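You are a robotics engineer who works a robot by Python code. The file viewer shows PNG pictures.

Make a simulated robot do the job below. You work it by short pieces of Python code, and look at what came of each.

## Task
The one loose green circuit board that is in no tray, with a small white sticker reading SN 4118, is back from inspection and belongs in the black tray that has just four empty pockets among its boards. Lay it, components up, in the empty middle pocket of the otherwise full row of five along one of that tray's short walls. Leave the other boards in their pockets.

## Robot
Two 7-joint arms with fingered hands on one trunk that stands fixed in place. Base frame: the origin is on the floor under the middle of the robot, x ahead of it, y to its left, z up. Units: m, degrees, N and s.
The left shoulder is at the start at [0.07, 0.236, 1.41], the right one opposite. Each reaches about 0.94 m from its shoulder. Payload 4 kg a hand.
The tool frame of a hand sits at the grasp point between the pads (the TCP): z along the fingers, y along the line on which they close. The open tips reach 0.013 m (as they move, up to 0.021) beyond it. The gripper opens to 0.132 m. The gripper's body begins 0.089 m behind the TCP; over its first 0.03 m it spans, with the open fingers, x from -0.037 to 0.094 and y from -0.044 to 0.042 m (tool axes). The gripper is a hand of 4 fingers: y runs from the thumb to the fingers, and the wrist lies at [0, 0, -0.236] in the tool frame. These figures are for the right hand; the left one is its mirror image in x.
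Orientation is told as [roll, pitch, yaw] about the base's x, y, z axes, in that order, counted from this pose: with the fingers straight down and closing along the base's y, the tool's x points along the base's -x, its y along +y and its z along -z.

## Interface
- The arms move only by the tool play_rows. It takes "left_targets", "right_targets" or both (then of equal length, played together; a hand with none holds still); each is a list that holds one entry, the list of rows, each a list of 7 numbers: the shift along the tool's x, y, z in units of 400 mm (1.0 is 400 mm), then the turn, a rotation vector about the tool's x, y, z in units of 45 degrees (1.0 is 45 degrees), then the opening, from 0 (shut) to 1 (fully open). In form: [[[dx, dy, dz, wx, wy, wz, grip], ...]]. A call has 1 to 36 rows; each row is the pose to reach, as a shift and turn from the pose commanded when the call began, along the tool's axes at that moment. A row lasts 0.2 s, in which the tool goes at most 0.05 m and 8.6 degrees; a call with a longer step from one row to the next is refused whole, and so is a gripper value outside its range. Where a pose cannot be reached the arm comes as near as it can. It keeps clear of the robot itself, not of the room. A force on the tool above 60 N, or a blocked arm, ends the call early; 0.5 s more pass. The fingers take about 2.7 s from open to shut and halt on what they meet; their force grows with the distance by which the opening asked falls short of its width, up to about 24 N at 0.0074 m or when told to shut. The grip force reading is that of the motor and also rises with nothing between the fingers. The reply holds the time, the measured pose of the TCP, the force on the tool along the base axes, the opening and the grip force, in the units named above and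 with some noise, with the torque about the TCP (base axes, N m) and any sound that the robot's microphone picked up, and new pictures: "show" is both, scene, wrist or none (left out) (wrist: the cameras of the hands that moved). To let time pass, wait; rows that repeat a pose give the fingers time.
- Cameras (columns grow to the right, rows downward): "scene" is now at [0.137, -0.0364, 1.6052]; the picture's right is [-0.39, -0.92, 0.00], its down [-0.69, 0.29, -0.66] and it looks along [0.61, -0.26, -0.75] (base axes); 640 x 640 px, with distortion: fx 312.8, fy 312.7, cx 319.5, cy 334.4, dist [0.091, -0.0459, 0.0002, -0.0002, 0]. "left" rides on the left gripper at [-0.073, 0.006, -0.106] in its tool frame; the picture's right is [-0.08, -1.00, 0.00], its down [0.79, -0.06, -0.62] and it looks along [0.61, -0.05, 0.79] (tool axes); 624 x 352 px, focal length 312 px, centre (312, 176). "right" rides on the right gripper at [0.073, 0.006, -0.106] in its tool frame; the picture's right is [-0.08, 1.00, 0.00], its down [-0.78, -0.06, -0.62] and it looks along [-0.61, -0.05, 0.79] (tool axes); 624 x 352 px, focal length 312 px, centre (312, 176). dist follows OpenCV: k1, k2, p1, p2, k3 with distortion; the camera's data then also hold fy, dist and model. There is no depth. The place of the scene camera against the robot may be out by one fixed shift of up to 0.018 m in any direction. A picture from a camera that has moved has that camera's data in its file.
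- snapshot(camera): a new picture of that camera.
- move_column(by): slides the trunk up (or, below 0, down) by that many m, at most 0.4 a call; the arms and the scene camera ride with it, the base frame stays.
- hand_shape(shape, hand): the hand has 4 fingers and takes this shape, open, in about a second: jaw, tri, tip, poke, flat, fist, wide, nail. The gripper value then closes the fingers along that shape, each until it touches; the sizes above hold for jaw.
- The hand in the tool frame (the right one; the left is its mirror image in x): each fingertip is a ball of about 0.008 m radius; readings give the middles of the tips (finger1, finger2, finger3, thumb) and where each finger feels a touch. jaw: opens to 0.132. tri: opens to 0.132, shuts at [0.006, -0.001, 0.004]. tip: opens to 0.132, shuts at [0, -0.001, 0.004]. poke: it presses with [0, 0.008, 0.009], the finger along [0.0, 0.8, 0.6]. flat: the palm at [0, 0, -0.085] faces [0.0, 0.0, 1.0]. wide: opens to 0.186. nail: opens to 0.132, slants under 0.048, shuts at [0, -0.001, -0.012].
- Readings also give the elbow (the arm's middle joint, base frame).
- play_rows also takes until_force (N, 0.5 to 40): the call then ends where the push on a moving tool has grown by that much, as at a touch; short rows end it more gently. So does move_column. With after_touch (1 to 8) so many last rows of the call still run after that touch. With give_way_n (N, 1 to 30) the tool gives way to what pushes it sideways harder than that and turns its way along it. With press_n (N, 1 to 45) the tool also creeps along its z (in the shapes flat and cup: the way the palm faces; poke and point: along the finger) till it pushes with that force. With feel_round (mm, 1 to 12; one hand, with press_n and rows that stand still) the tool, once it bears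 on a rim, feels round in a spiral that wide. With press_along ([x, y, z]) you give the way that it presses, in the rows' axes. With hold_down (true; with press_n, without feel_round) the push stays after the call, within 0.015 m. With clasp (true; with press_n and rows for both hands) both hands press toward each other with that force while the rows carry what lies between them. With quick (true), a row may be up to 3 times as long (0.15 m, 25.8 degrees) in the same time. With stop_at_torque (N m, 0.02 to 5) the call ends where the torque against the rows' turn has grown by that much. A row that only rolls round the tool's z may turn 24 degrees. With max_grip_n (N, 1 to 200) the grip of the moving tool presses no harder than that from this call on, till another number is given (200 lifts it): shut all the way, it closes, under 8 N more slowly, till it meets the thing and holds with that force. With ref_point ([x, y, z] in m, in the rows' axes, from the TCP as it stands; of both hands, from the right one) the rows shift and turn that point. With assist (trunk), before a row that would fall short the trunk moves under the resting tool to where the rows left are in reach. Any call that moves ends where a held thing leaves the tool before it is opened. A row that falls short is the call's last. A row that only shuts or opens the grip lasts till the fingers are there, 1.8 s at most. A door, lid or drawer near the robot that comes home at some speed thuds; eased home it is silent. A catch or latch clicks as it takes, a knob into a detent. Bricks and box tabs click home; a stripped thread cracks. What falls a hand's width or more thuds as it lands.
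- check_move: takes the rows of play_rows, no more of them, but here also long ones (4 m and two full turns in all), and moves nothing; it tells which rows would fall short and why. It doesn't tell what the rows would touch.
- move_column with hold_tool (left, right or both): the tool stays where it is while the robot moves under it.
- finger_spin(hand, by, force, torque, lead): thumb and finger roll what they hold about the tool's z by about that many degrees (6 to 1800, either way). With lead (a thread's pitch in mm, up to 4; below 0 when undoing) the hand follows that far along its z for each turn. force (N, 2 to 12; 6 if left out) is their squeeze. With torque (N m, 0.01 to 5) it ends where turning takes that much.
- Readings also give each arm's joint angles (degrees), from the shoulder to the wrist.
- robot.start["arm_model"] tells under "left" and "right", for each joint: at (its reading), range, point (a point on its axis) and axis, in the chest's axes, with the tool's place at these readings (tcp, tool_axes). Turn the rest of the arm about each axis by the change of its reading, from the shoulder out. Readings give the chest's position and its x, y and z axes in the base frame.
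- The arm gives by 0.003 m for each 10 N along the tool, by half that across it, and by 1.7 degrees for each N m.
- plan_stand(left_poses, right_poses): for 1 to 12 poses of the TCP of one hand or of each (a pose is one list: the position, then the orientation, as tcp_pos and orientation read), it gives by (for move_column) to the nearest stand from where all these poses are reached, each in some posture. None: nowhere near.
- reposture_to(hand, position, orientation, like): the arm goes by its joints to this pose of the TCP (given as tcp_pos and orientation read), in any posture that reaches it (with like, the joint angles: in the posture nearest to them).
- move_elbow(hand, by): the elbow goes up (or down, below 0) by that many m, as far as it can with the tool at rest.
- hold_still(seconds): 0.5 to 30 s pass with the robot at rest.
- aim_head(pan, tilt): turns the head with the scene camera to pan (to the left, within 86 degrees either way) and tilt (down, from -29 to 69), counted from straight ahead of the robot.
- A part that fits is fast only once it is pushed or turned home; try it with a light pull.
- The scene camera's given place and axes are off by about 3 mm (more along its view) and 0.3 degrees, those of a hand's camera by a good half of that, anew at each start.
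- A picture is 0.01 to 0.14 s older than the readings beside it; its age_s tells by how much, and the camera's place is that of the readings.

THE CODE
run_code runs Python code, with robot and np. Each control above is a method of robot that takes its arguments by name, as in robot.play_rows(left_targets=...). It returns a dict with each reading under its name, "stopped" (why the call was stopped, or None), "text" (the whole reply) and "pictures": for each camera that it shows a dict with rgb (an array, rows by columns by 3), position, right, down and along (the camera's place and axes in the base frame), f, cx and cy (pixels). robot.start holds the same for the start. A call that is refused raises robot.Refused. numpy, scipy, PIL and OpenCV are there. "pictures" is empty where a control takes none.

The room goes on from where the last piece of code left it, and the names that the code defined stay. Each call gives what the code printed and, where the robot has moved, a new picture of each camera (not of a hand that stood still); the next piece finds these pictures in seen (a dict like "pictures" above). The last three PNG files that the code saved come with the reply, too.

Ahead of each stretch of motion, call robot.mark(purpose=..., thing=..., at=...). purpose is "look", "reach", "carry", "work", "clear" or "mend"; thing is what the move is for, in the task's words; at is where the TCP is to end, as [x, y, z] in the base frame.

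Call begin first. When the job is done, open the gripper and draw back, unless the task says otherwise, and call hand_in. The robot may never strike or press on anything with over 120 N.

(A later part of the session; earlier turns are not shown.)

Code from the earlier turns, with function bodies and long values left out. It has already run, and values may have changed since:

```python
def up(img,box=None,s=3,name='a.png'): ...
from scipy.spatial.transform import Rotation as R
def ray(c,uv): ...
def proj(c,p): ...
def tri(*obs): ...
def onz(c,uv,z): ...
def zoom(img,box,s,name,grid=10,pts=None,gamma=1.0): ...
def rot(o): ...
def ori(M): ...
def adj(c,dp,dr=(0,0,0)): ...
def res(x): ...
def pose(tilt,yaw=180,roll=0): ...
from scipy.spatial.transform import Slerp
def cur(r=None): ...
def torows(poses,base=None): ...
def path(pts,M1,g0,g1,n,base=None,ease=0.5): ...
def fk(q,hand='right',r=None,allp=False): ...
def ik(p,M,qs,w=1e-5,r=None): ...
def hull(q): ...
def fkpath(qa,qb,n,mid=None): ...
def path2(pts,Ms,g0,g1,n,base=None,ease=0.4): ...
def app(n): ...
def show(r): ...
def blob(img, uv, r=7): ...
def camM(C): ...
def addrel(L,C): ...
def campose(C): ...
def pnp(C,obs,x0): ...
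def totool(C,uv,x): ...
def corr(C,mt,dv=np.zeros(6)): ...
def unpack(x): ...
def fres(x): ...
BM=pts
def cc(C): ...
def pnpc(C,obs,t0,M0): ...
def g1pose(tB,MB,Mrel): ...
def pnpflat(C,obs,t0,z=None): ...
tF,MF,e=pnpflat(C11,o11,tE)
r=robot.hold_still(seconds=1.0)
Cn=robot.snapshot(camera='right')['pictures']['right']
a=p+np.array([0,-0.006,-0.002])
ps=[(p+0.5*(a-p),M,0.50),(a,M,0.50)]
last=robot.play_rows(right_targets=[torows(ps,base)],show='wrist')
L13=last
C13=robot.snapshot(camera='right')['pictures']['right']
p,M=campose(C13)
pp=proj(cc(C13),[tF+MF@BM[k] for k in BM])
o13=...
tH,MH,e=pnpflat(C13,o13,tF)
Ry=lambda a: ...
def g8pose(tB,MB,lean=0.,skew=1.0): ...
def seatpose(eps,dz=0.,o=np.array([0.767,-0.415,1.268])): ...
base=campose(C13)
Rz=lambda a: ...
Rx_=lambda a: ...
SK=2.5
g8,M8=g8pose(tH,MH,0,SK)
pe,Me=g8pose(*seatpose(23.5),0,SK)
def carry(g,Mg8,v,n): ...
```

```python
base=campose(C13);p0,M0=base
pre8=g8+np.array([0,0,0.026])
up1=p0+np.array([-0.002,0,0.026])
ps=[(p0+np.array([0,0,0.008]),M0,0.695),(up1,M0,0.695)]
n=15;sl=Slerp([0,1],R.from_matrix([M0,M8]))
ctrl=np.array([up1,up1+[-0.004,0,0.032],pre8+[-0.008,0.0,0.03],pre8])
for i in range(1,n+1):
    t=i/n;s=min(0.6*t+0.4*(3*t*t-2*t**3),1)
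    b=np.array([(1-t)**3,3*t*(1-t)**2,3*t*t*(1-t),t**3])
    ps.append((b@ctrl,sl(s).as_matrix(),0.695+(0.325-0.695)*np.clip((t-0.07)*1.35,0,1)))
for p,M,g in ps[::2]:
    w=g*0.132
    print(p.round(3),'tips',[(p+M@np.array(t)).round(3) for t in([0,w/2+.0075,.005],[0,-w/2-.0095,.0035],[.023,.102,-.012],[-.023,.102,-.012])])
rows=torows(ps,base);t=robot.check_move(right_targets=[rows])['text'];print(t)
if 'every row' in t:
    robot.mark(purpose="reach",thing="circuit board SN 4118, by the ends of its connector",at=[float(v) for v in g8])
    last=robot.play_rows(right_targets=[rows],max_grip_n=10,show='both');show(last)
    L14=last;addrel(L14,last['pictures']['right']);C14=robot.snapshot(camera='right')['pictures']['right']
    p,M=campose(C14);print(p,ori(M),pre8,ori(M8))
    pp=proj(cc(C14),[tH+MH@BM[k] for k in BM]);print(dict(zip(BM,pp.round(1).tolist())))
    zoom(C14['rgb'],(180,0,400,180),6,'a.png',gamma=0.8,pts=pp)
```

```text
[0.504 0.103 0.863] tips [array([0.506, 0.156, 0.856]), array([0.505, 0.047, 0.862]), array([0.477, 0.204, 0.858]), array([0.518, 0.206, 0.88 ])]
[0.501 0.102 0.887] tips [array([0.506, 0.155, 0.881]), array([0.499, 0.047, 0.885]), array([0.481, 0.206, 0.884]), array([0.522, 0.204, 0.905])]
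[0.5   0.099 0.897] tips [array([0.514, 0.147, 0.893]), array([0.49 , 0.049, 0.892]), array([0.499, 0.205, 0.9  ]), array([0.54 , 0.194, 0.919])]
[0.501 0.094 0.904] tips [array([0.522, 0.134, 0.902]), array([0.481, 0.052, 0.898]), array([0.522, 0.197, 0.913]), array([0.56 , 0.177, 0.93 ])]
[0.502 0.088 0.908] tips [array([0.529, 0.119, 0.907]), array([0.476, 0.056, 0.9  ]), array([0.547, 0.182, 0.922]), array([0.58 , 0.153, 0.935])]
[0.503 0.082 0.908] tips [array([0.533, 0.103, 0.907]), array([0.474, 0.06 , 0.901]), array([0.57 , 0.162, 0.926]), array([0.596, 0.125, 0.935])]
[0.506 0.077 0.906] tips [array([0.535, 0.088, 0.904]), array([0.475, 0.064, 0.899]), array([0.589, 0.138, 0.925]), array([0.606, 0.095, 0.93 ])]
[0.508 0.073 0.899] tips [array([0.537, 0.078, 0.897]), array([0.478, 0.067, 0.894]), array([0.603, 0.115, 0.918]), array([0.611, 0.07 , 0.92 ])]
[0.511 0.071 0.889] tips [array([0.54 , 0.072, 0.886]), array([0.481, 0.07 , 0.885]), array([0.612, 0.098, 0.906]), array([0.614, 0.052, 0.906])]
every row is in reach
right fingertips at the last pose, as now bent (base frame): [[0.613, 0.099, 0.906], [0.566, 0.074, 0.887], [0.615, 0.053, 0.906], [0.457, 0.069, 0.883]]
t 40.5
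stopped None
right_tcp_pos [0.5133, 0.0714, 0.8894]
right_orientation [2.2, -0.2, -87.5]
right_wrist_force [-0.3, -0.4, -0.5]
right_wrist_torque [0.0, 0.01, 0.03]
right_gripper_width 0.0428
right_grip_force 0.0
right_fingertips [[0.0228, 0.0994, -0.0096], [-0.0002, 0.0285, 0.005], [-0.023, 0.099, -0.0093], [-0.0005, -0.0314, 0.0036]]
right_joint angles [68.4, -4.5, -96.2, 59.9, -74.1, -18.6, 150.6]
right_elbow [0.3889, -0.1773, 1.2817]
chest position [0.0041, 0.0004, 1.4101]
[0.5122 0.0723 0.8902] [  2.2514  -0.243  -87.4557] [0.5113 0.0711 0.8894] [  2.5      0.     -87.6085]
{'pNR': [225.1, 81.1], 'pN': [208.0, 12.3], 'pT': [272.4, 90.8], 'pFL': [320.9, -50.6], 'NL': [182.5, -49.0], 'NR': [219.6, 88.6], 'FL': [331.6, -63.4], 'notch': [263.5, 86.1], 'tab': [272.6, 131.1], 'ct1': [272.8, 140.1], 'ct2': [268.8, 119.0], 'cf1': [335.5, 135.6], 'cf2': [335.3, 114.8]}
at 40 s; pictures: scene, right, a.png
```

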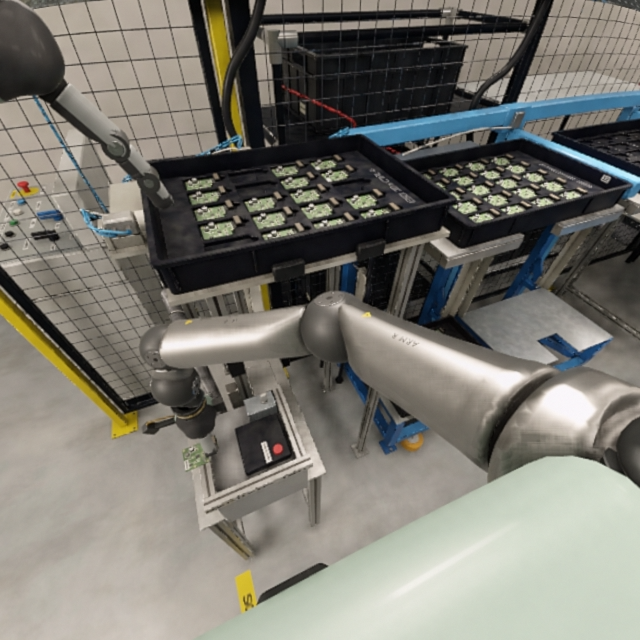

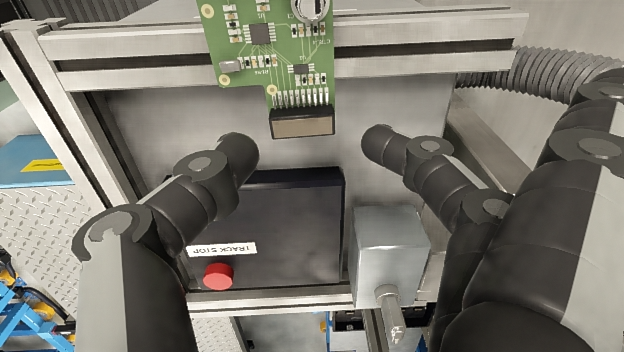

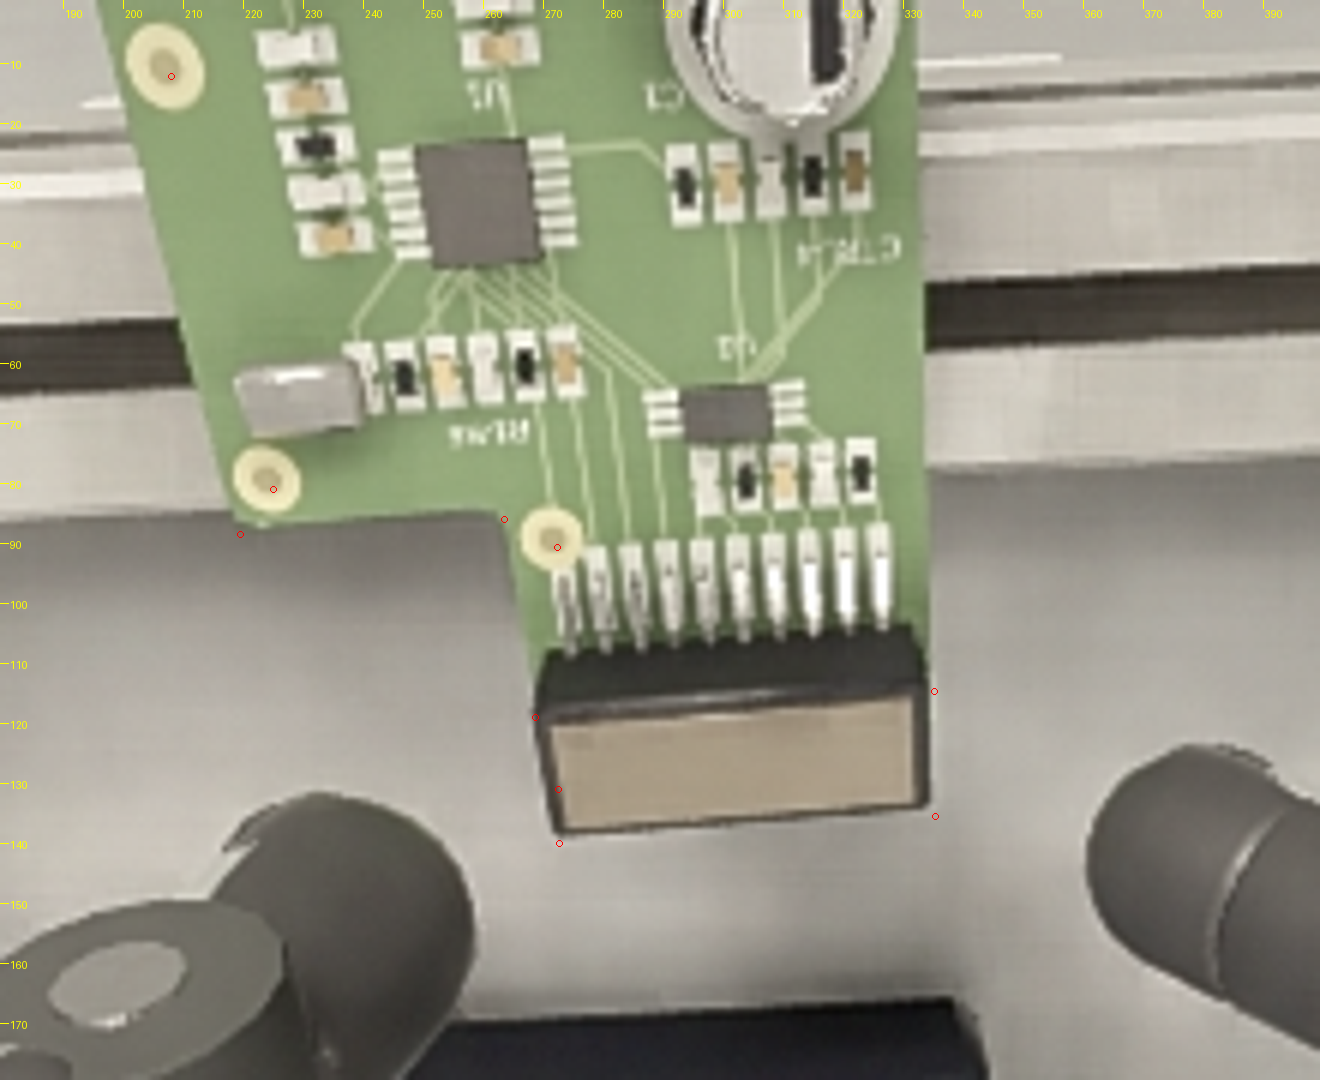

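```python
o14={'pNR':(223.9,79.3),'pN':(206.9,10.5),'pT':(271.4,89.2),'NR':(218.7,87.3),'notch':(262.5,84.3),'ct1':(272,138.8),'ct2':(268.3,117.7),'cf1':(334.5,133.8),'cf2':(334.3,113.3)}
tI,MI,e=pnpflat(C14,o14,tH);print(tI,R.from_matrix(MI).as_euler('xyz',degrees=True),np.abs(e).max())
def g8pose(tB,MB,lean=0.,skew=1.5):
    Mh=MB@Ry(-skew)@pose(0,-90,lean)
    c=tB+MB@np.array([0.0374,-0.0175,0.0070])
    return c-Mh@np.array([0,-0.0012,0.0042]),Mh
g8,M8=g8pose(tI,MI);print(g8)
base=campose(C14)
ps=path([g8],M8,0.325,0.325,6,base=base,ease=0.9)
last=robot.play_rows(right_targets=[torows(ps,base)],until_force=2.5,show='wrist');show(last)
L15=last;addrel(L15,last['pictures']['right']);C15=robot.snapshot(camera='right')['pictures']['right']
p,M=campose(C15);print(p,ori(M))
pp=proj(cc(C15),[tI+MI@BM[k] for k in BM]);print(dict(zip(BM,pp.round(1).tolist())))
zoom(C15['rgb'],(170,10,400,200),6,'a.png',gamma=0.8,pts=pp)
```

```text
[0.4718 0.0879 0.8526] [0.     0.     2.4667] 0.4048815489779827
[0.511  0.072  0.8638]
t 42.4
stopped None
right_tcp_pos [0.5113, 0.071, 0.8626]
right_orientation [1.9, 0.4, -87.3]
right_wrist_force [-0.8, 0.6, 0.1]
right_wrist_torque [-0.02, -0.01, 0.01]
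right_gripper_width 0.0427
right_grip_force 0.0
right_fingertips [[0.0228, 0.0994, -0.0096], [-0.0002, 0.0285, 0.005], [-0.023, 0.099, -0.0093], [-0.0005, -0.0314, 0.0036]]
right_joint angles [66.1, -5.1, -97.4, 56.2, -70.6, -18.5, 147.3]
right_elbow [0.3833, -0.1736, 1.2659]
chest position [0.0041, 0.0003, 1.4101]
[0.5111 0.0719 0.8631] [  1.8534   0.431  -87.4522]
{'pNR': [214.6, 103.9], 'pN': [192.6, 25.0], 'pT': [270.1, 114.8], 'pFL': [328.5, -50.5], 'NL': [159.5, -48.3], 'NR': [208.4, 112.3], 'FL': [341.7, -66.2], 'notch': [259.7, 109.5], 'tab': [270.6, 159.2], 'ct1': [270.4, 171.3], 'ct2': [265.6, 148.2], 'cf1': [343.5, 166.3], 'cf2': [343.6, 143.4]}
at 42 s; pictures: scene, right, a.png
```

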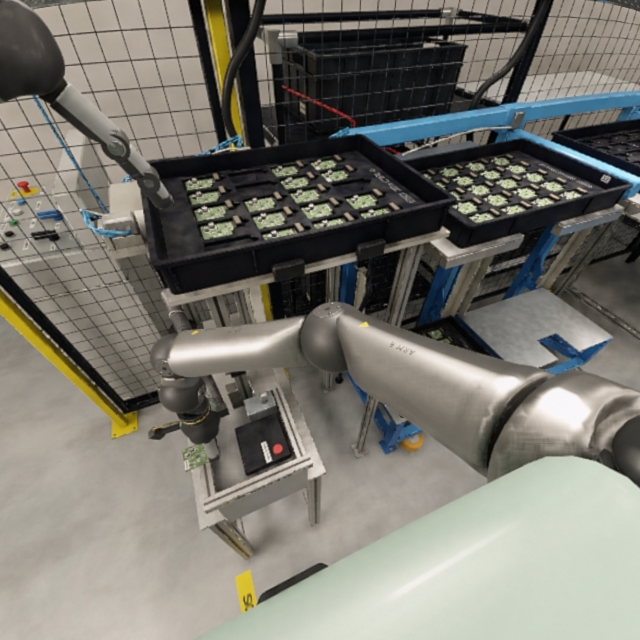

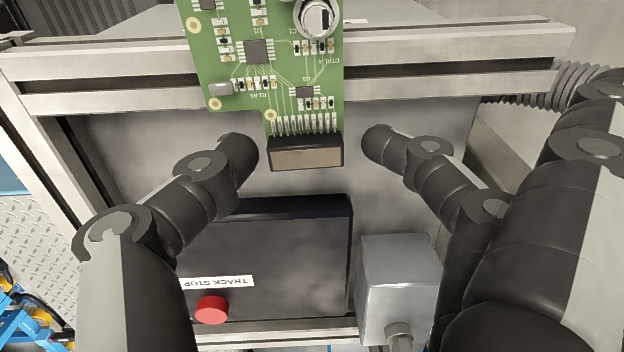

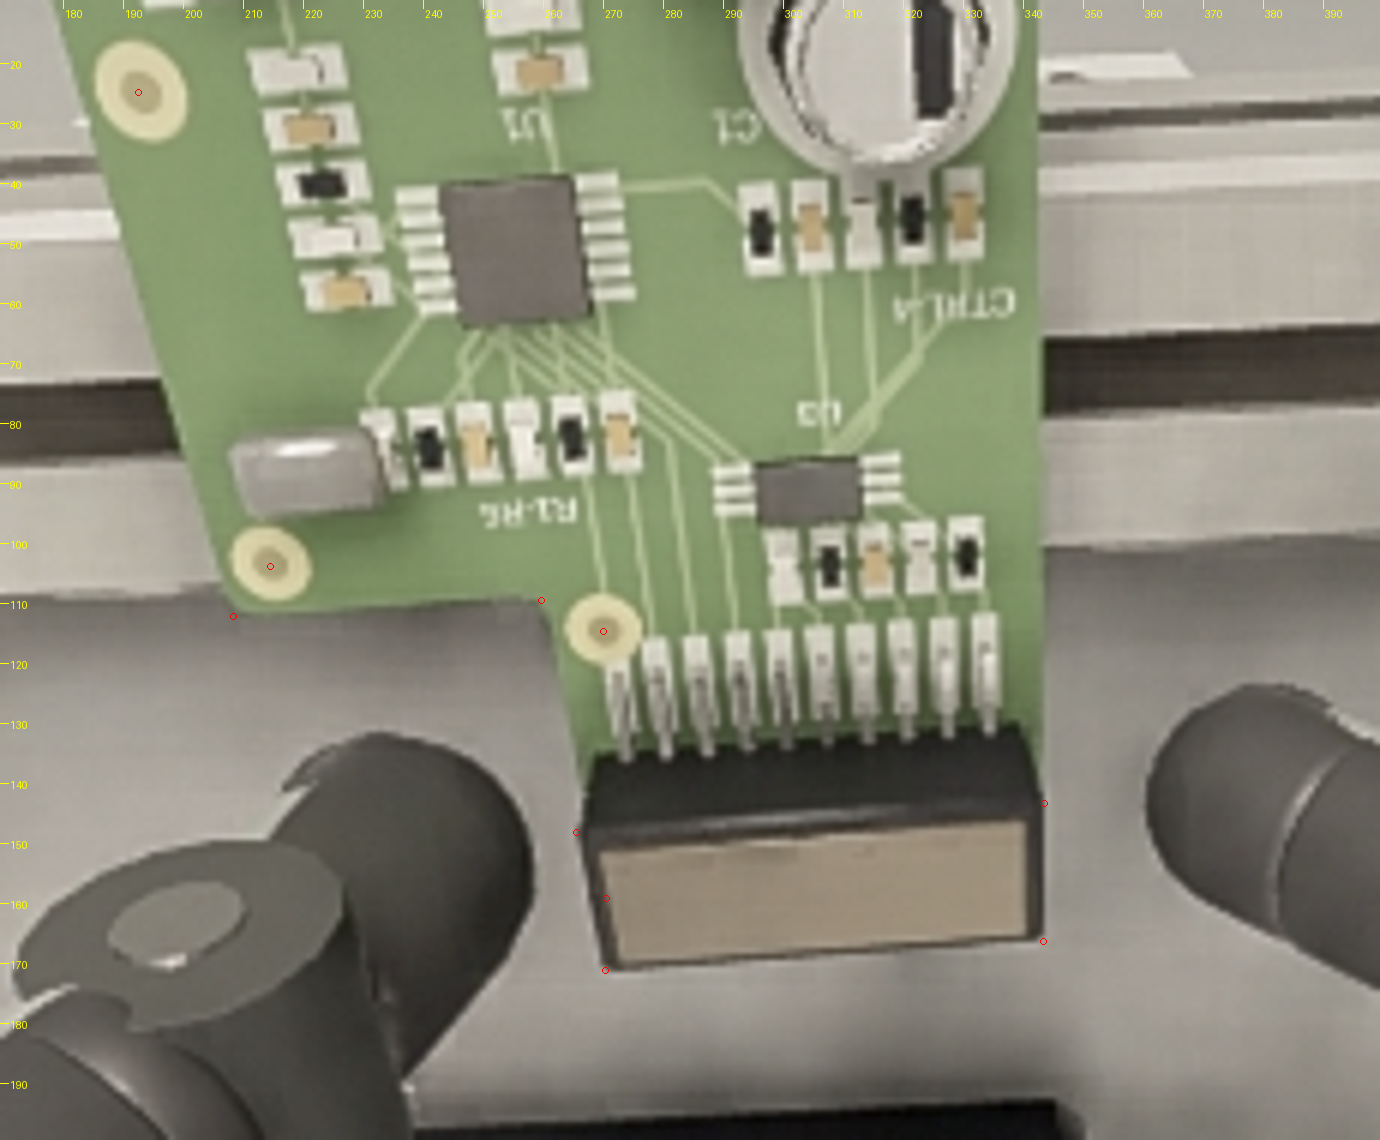

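```python
base=campose(C15);p,M=base
for t in last['right_fingertips']: print(MI.T@(p+M@np.array(t)-tI))
p1=p+np.array([-0.0008,0.0002,0.0004])
last=robot.play_rows(right_targets=[torows([(p1,M,0.26),(p1,M,0.0),(p1,M,0.0)],base)],max_grip_n=10,show='wrist');show(last)
L16=last;addrel(L16,last['pictures']['right']);C16=robot.snapshot(camera='right')['pictures']['right']
p,M=campose(C16);print(p,ori(M))
pp=proj(cc(C16),[tI+MI@BM[k] for k in BM]);print(dict(zip(BM,pp.round(1).tolist())))
zoom(C16['rgb'],(170,10,400,200),6,'a.png',gamma=0.8,pts=pp)
```

```text
[0.1376 0.0052 0.0235]
[ 0.0672 -0.0178  0.0065]
[ 0.1372 -0.0406  0.0229]
[ 0.0073 -0.0182  0.0059]
t 44.5
stopped None
right_tcp_pos [0.5107, 0.0726, 0.8632]
right_orientation [1.9, 0.4, -87.4]
right_wrist_force [0.2, -0.6, -0.5]
right_wrist_torque [0.01, 0.01, -0.02]
right_gripper_width 0.0278
right_grip_force 10.1
right_fingertips [[0.0234, 0.0885, -0.0022], [-0.0003, 0.0202, 0.0044], [-0.0223, 0.0888, -0.0015], [-0.0002, -0.0227, 0.0031]]
right_joint angles [66.0, -5.1, -97.4, 56.5, -70.7, -18.6, 147.5]
right_elbow [0.3811, -0.174, 1.2676]
chest position [0.0041, 0.0004, 1.4101]
>> right_touch: [-, [0.0001, 0.0153, 0.0056], -, [-0.0002, -0.0157, 0.0047]]
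[0.5105 0.072  0.8625] [  1.9319   0.4274 -87.4885]
{'pNR': [215.8, 105.0], 'pN': [193.8, 25.8], 'pT': [271.4, 115.8], 'pFL': [330.4, -50.1], 'NL': [160.6, -47.7], 'NR': [209.5, 113.4], 'FL': [343.7, -65.9], 'notch': [261.0, 110.6], 'tab': [271.9, 160.3], 'ct1': [271.8, 172.5], 'ct2': [267.0, 149.4], 'cf1': [345.1, 167.4], 'cf2': [345.3, 144.5]}
at 44 s; pictures: scene, right, a.png
```

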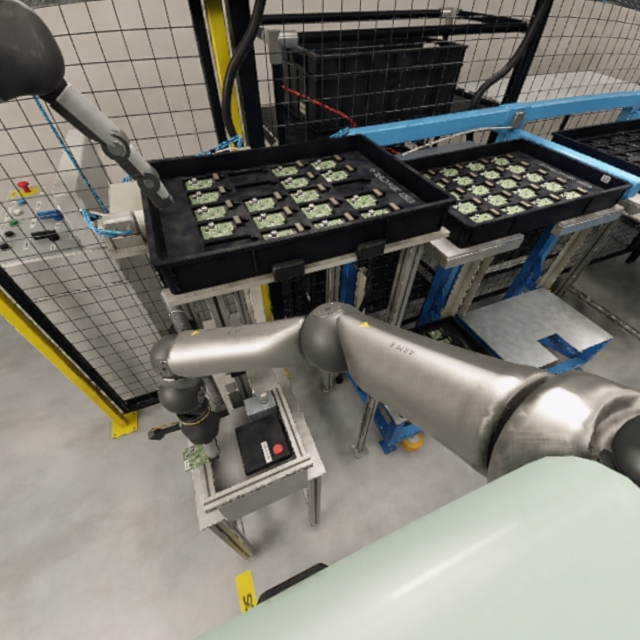

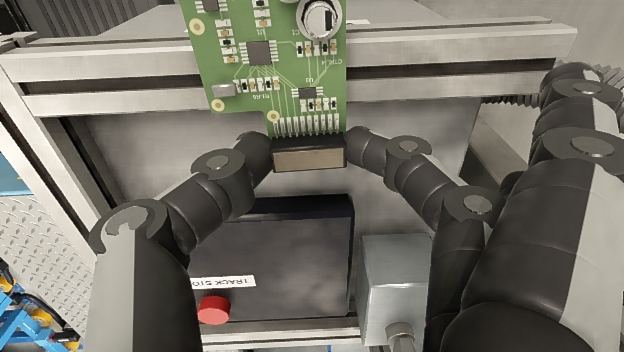

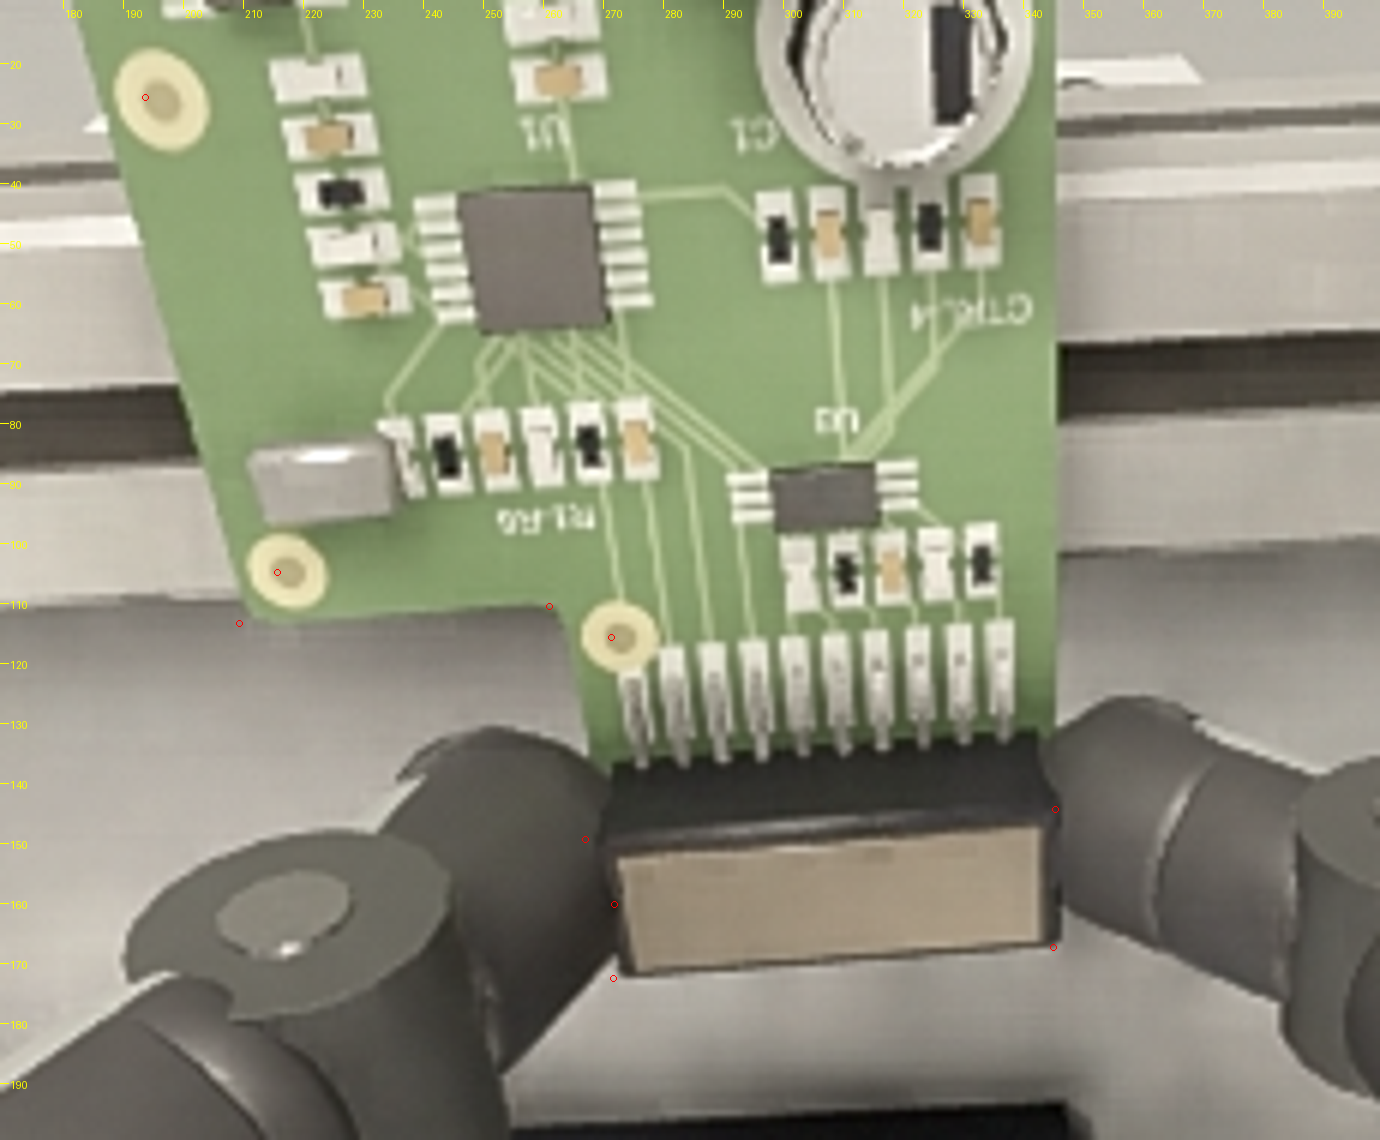

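```python
base=campose(C16);p,M=base
robot.mark(purpose="carry",thing="circuit board SN 4118 to the empty middle pocket",at=[0.798,-0.433,1.294])
ps=path([p+np.array([-0.004,-0.010,0.03])],M,0,0,5,base=base,ease=0.7)
last=robot.play_rows(right_targets=[torows(ps,base)],show='wrist');show(last)
L17=last;addrel(L17,last['pictures']['right']);C17=robot.snapshot(camera='right')['pictures']['right']
G=[(217.3,104.5),(196.4,26.2),(272.8,115.5)]
for C in(C16,L17['pictures']['right'],C17): print([np.round(blob(C['rgb'],g,10),2) for g in G])
```

```text
t 46.1
stopped None
right_tcp_pos [0.5064, 0.0605, 0.8931]
right_orientation [1.7, 0.0, -87.5]
right_wrist_force [-0.5, -0.7, 0.2]
right_wrist_torque [0.0, -0.02, 0.01]
right_gripper_width 0.0277
right_grip_force 10.2
right_fingertips [[0.0231, 0.0774, 0.0039], [-0.0003, 0.0202, 0.0044], [-0.023, 0.0777, 0.0038], [-0.0002, -0.0227, 0.0031]]
right_joint angles [68.1, -2.1, -94.8, 63.4, -75.4, -19.4, 151.5]
right_elbow [0.3888, -0.1939, 1.2796]
chest position [0.0041, 0.0002, 1.4101]
>> right_touch: [-, [0.0009, 0.0151, 0.0048], -, [-0.0011, -0.0153, 0.0043]]
[array([216.85, 104.47]), array([195.54,  26.59]), array([273.63, 117.52])]
[array([216.99, 104.43]), array([196.83,  25.55]), array([273.5 , 116.42])]
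[array([217.3 , 104.18]), array([196.76,  25.65]), array([273.42, 117.16])]
at 46 s; pictures: scene, right
```

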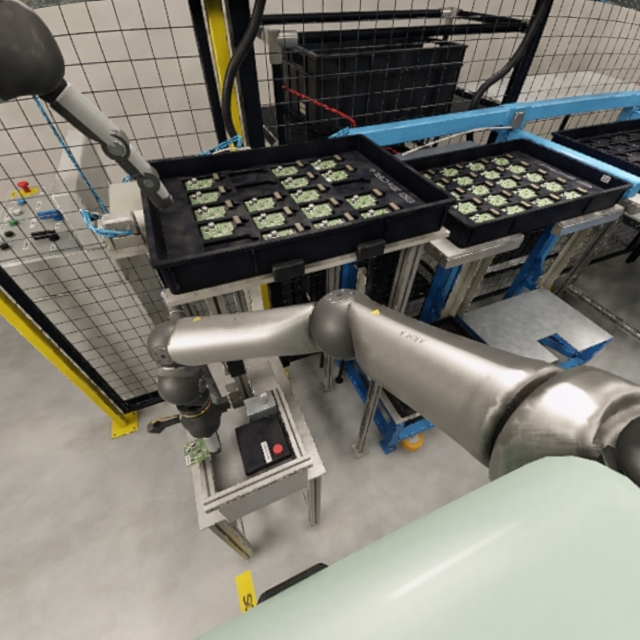

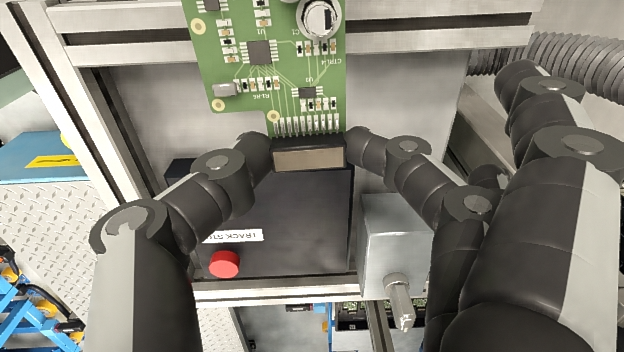

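```python
r=robot.hold_still(seconds=1.0);show(r);last=r
C17=robot.snapshot(camera='right')['pictures']['right']
print([np.round(blob(C17['rgb'],g,10),2) for g in G])
base=campose(C17);g,Mh=base
o17={'pNR':(217.3,104.4),'pN':(196.6,25.8),'pT':(272.8,115.5),'NR':(210.8,113.3),'notch':(262.3,110),'ct1':(273.3,172.3),'ct2':(269.3,149.5),'cf1':(346,166.7),'cf2':(346,144.3)}
tJ,MJ,e=pnpc(C17,o17,tI+[-0.004,-0.01,0.03],MI);print(tJ,R.from_matrix(MJ).as_euler('xyz',degrees=True),np.abs(e).max())
relp=MJ.T@(g-tJ);relM=MJ.T@Mh;print(relp,ori(relM))
def hand_for(tB,MB): return tB+MB@relp,MB@relM
pe,Me=hand_for(*seatpose(25))
def carry(v,n):
    y1,y2,yw,pt=v
    cv=[(0.475,0.01,0.98),(0.445,y1,1.13),(0.445,y2,1.32),(0.58,(y2-0.43)/2-0.01,1.41),pe+[-0.03,0.005,0.06]]
    Ms=[Rz(yw*0.45)@Ry(-2)@Mh,Ry(-pt*0.7)@Rz(yw)@Mh,Ry(-pt)@Rz(yw)@Mh,Ry(-(pt+25)/2)@Rz(yw*0.4)@Mh,Me]
    return path2(cv,Ms,0,0,n,base=base,ease=0.8)
ps=carry((-0.11,-0.25,24,10),34)
for p,M,_ in ps:
    Mb=M@relM.T;tb=p-Mb@relp
    pts_=np.array([p+M@np.array(t) for t in([.023,.11,0],[-.023,.11,0],[.04,.05,-.1],[-.04,.05,-.1],[.11,0,-.13])]+[tb+Mb@BM[k] for k in('NR','NL','FL','cf1')])
    print(p.round(3),'max x',pts_[:,0].max().round(3),'min z',pts_[:,2].min().round(3),'max y',pts_[:,1].max().round(3))
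print(robot.check_move(right_targets=[torows(ps+[(pe+[0,0,0.02],Me,0),(pe,Me,0)],base)])['text'])
```

```text
t 47.1
stopped None
right_tcp_pos [0.5063, 0.0603, 0.893]
right_orientation [1.7, 0.0, -87.5]
right_wrist_force [-0.2, -0.4, 0.0]
right_wrist_torque [0.0, 0.01, 0.0]
right_gripper_width 0.0277
right_grip_force 9.7
right_fingertips [[0.0231, 0.0774, 0.0039], [-0.0003, 0.0202, 0.0044], [-0.023, 0.0777, 0.0038], [-0.0002, -0.0227, 0.0031]]
right_joint angles [68.1, -2.0, -94.8, 63.5, -75.4, -19.4, 151.5]
right_elbow [0.3888, -0.1939, 1.2796]
chest position [0.0041, 0.0003, 1.4101]
>> right_touch: [-, [-0.0001, 0.015, 0.0055], -, [0.0, -0.0157, 0.0047]]
[array([217.23, 104.38]), array([196.86,  25.65]), array([273.53, 116.78])]
[0.4672 0.0778 0.883 ] [0.4288 1.8237 1.59  ] 0.48961361249257607
[ 0.0374 -0.017   0.011 ] [  3.4777  -0.4114 -89.0441]
[0.503 0.058 0.899] max x 0.614 min z 0.888 max y 0.168
[0.5   0.053 0.908] max x 0.611 min z 0.897 max y 0.162
[0.495 0.046 0.92 ] max x 0.607 min z 0.91 max y 0.155
[0.49  0.038 0.935] max x 0.602 min z 0.925 max y 0.146
[0.484 0.028 0.952] max x 0.596 min z 0.942 max y 0.135
[0.477 0.015 0.972] max x 0.59 min z 0.961 max y 0.121
[0.471 0.001 0.993] max x 0.583 min z 0.982 max y 0.105
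[ 0.466 -0.016  1.015] max x 0.577 min z 1.003 max y 0.087
[ 0.461 -0.035  1.039] max x 0.572 min z 1.026 max y 0.067
[ 0.456 -0.055  1.064] max x 0.566 min z 1.05 max y 0.045
[ 0.452 -0.077  1.09 ] max x 0.561 min z 1.074 max y 0.022
[ 0.447 -0.099  1.117] max x 0.555 min z 1.1 max y -0.002
[ 0.442 -0.122  1.145] max x 0.549 min z 1.128 max y -0.026
[ 0.436 -0.144  1.175] max x 0.543 min z 1.157 max y -0.049
[ 0.432 -0.167  1.206] max x 0.537 min z 1.187 max y -0.072
[ 0.429 -0.189  1.237] max x 0.534 min z 1.218 max y -0.095
[ 0.43  -0.212  1.269] max x 0.536 min z 1.249 max y -0.117
[ 0.437 -0.235  1.3  ] max x 0.543 min z 1.28 max y -0.139
[ 0.45  -0.257  1.329] max x 0.556 min z 1.308 max y -0.16
[ 0.469 -0.278  1.354] max x 0.577 min z 1.332 max y -0.179
[ 0.493 -0.298  1.375] max x 0.601 min z 1.353 max y -0.196
[ 0.52  -0.316  1.392] max x 0.628 min z 1.369 max y -0.213
[ 0.549 -0.333  1.403] max x 0.656 min z 1.38 max y -0.228
[ 0.578 -0.349  1.41 ] max x 0.685 min z 1.386 max y -0.243
[ 0.607 -0.363  1.411] max x 0.713 min z 1.386 max y -0.256
[ 0.635 -0.376  1.407] max x 0.739 min z 1.382 max y -0.268
[ 0.661 -0.387  1.4  ] max x 0.764 min z 1.375 max y -0.278
[ 0.684 -0.396  1.392] max x 0.786 min z 1.367 max y -0.287
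[ 0.705 -0.404  1.384] max x 0.805 min z 1.358 max y -0.294
[ 0.723 -0.411  1.375] max x 0.822 min z 1.35 max y -0.301
[ 0.738 -0.417  1.368] max x 0.837 min z 1.342 max y -0.306
[ 0.75  -0.421  1.362] max x 0.848 min z 1.336 max y -0.311
[ 0.76  -0.425  1.357] max x 0.857 min z 1.331 max y -0.314
[ 0.766 -0.427  1.354] max x 0.863 min z 1.328 max y -0.316
every row is in reach
right fingertips at the last pose, as now bent (base frame): [[0.866, -0.41, 1.326], [0.817, -0.433, 1.298], [0.868, -0.456, 1.327], [0.778, -0.434, 1.28]]
at 47 s; pictures: scene
```

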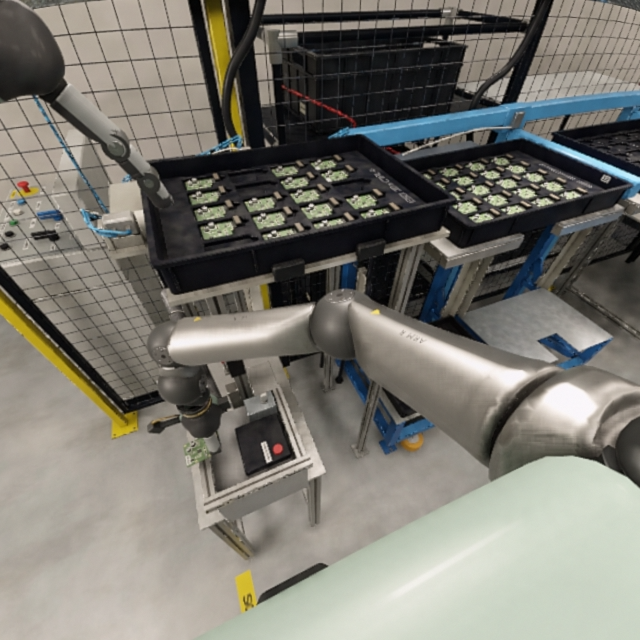

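```python
last=robot.play_rows(right_targets=[torows(ps,base)],show='both');show(last)
L18=last;addrel(L18,last['pictures']['right']);C18=robot.snapshot(camera='right')['pictures']['right'];S18=robot.snapshot(camera='scene')['pictures']['scene']
p,M=campose(C18);print(p,ori(M),ps[-1][0],ori(Me))
print([np.round(blob(C18['rgb'],g,10),2) for g in G])
up((255*(C18['rgb']/255.)**0.6).astype(np.uint8),None,2,'a.png')
zoom(S18['rgb'],(290,110,460,240),7,'b.png',gamma=0.6)
```

```text
t 54.9
stopped None
right_tcp_pos [0.7677, -0.4283, 1.3528]
right_orientation [28.6, -0.6, -89.5]
right_wrist_force [0.6, -0.6, 0.0]
right_wrist_torque [0.01, -0.01, 0.0]
right_gripper_width 0.0273
right_grip_force 10.2
right_fingertips [[0.0231, 0.0774, 0.0039], [-0.0003, 0.0202, 0.0044], [-0.023, 0.0777, 0.0038], [-0.0002, -0.0227, 0.0031]]
right_joint angles [125.2, 34.0, -127.2, 50.1, -66.4, 24.8, 108.8]
right_elbow [0.3271, -0.4095, 1.5676]
chest position [0.005, -0.0014, 1.4112]
>> right_touch: [-, [0.0, 0.0146, 0.0047], -, [-0.0001, -0.0161, 0.0042]]
[ 0.7668 -0.4284  1.3535] [ 28.5635  -0.6896 -89.4001] [ 0.7663 -0.427   1.3538] [ 28.4764  -0.7768 -89.3075]
[array([216.33, 105.03]), array([196.77,  26.48]), array([274.51, 116.85])]
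at 55 s; pictures: scene, right, a.png, b.png
```

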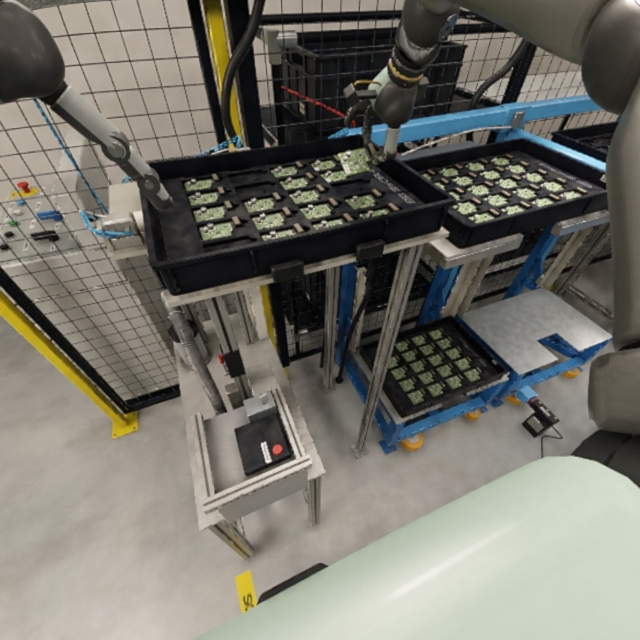

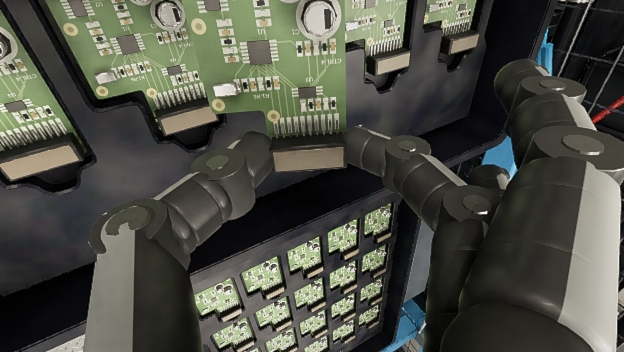

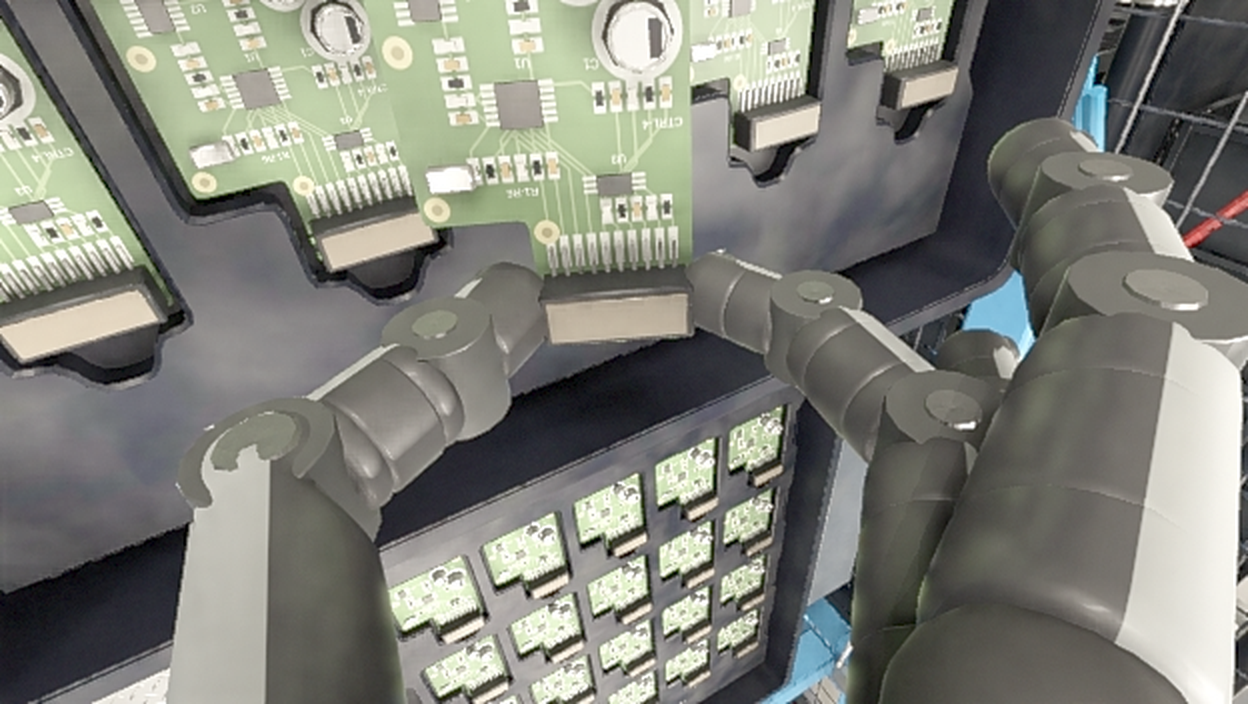

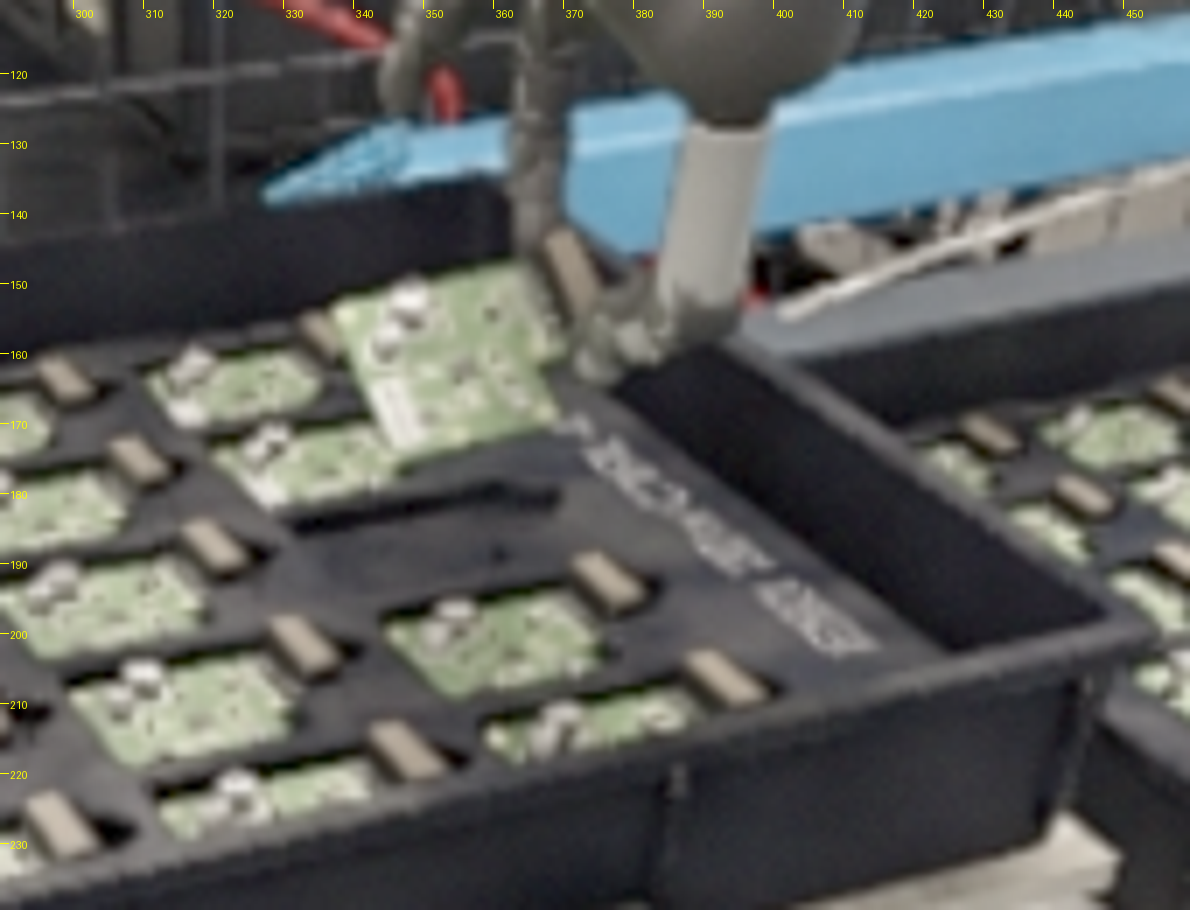

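```python
avg=np.mean([robot.snapshot(camera='right')['pictures']['right']['rgb'] for i in range(6)],0).astype(np.uint8)
A18=avg
zoom(avg,(30,0,250,160),6,'a.png',gamma=0.55)
zoom(avg,(335,0,495,105),9,'b.png',gamma=0.55)
zoom(avg,(0,60,130,200),8,'c.png',gamma=0.55)
```

```text
at 55 s; pictures: a.png, b.png, c.png
```

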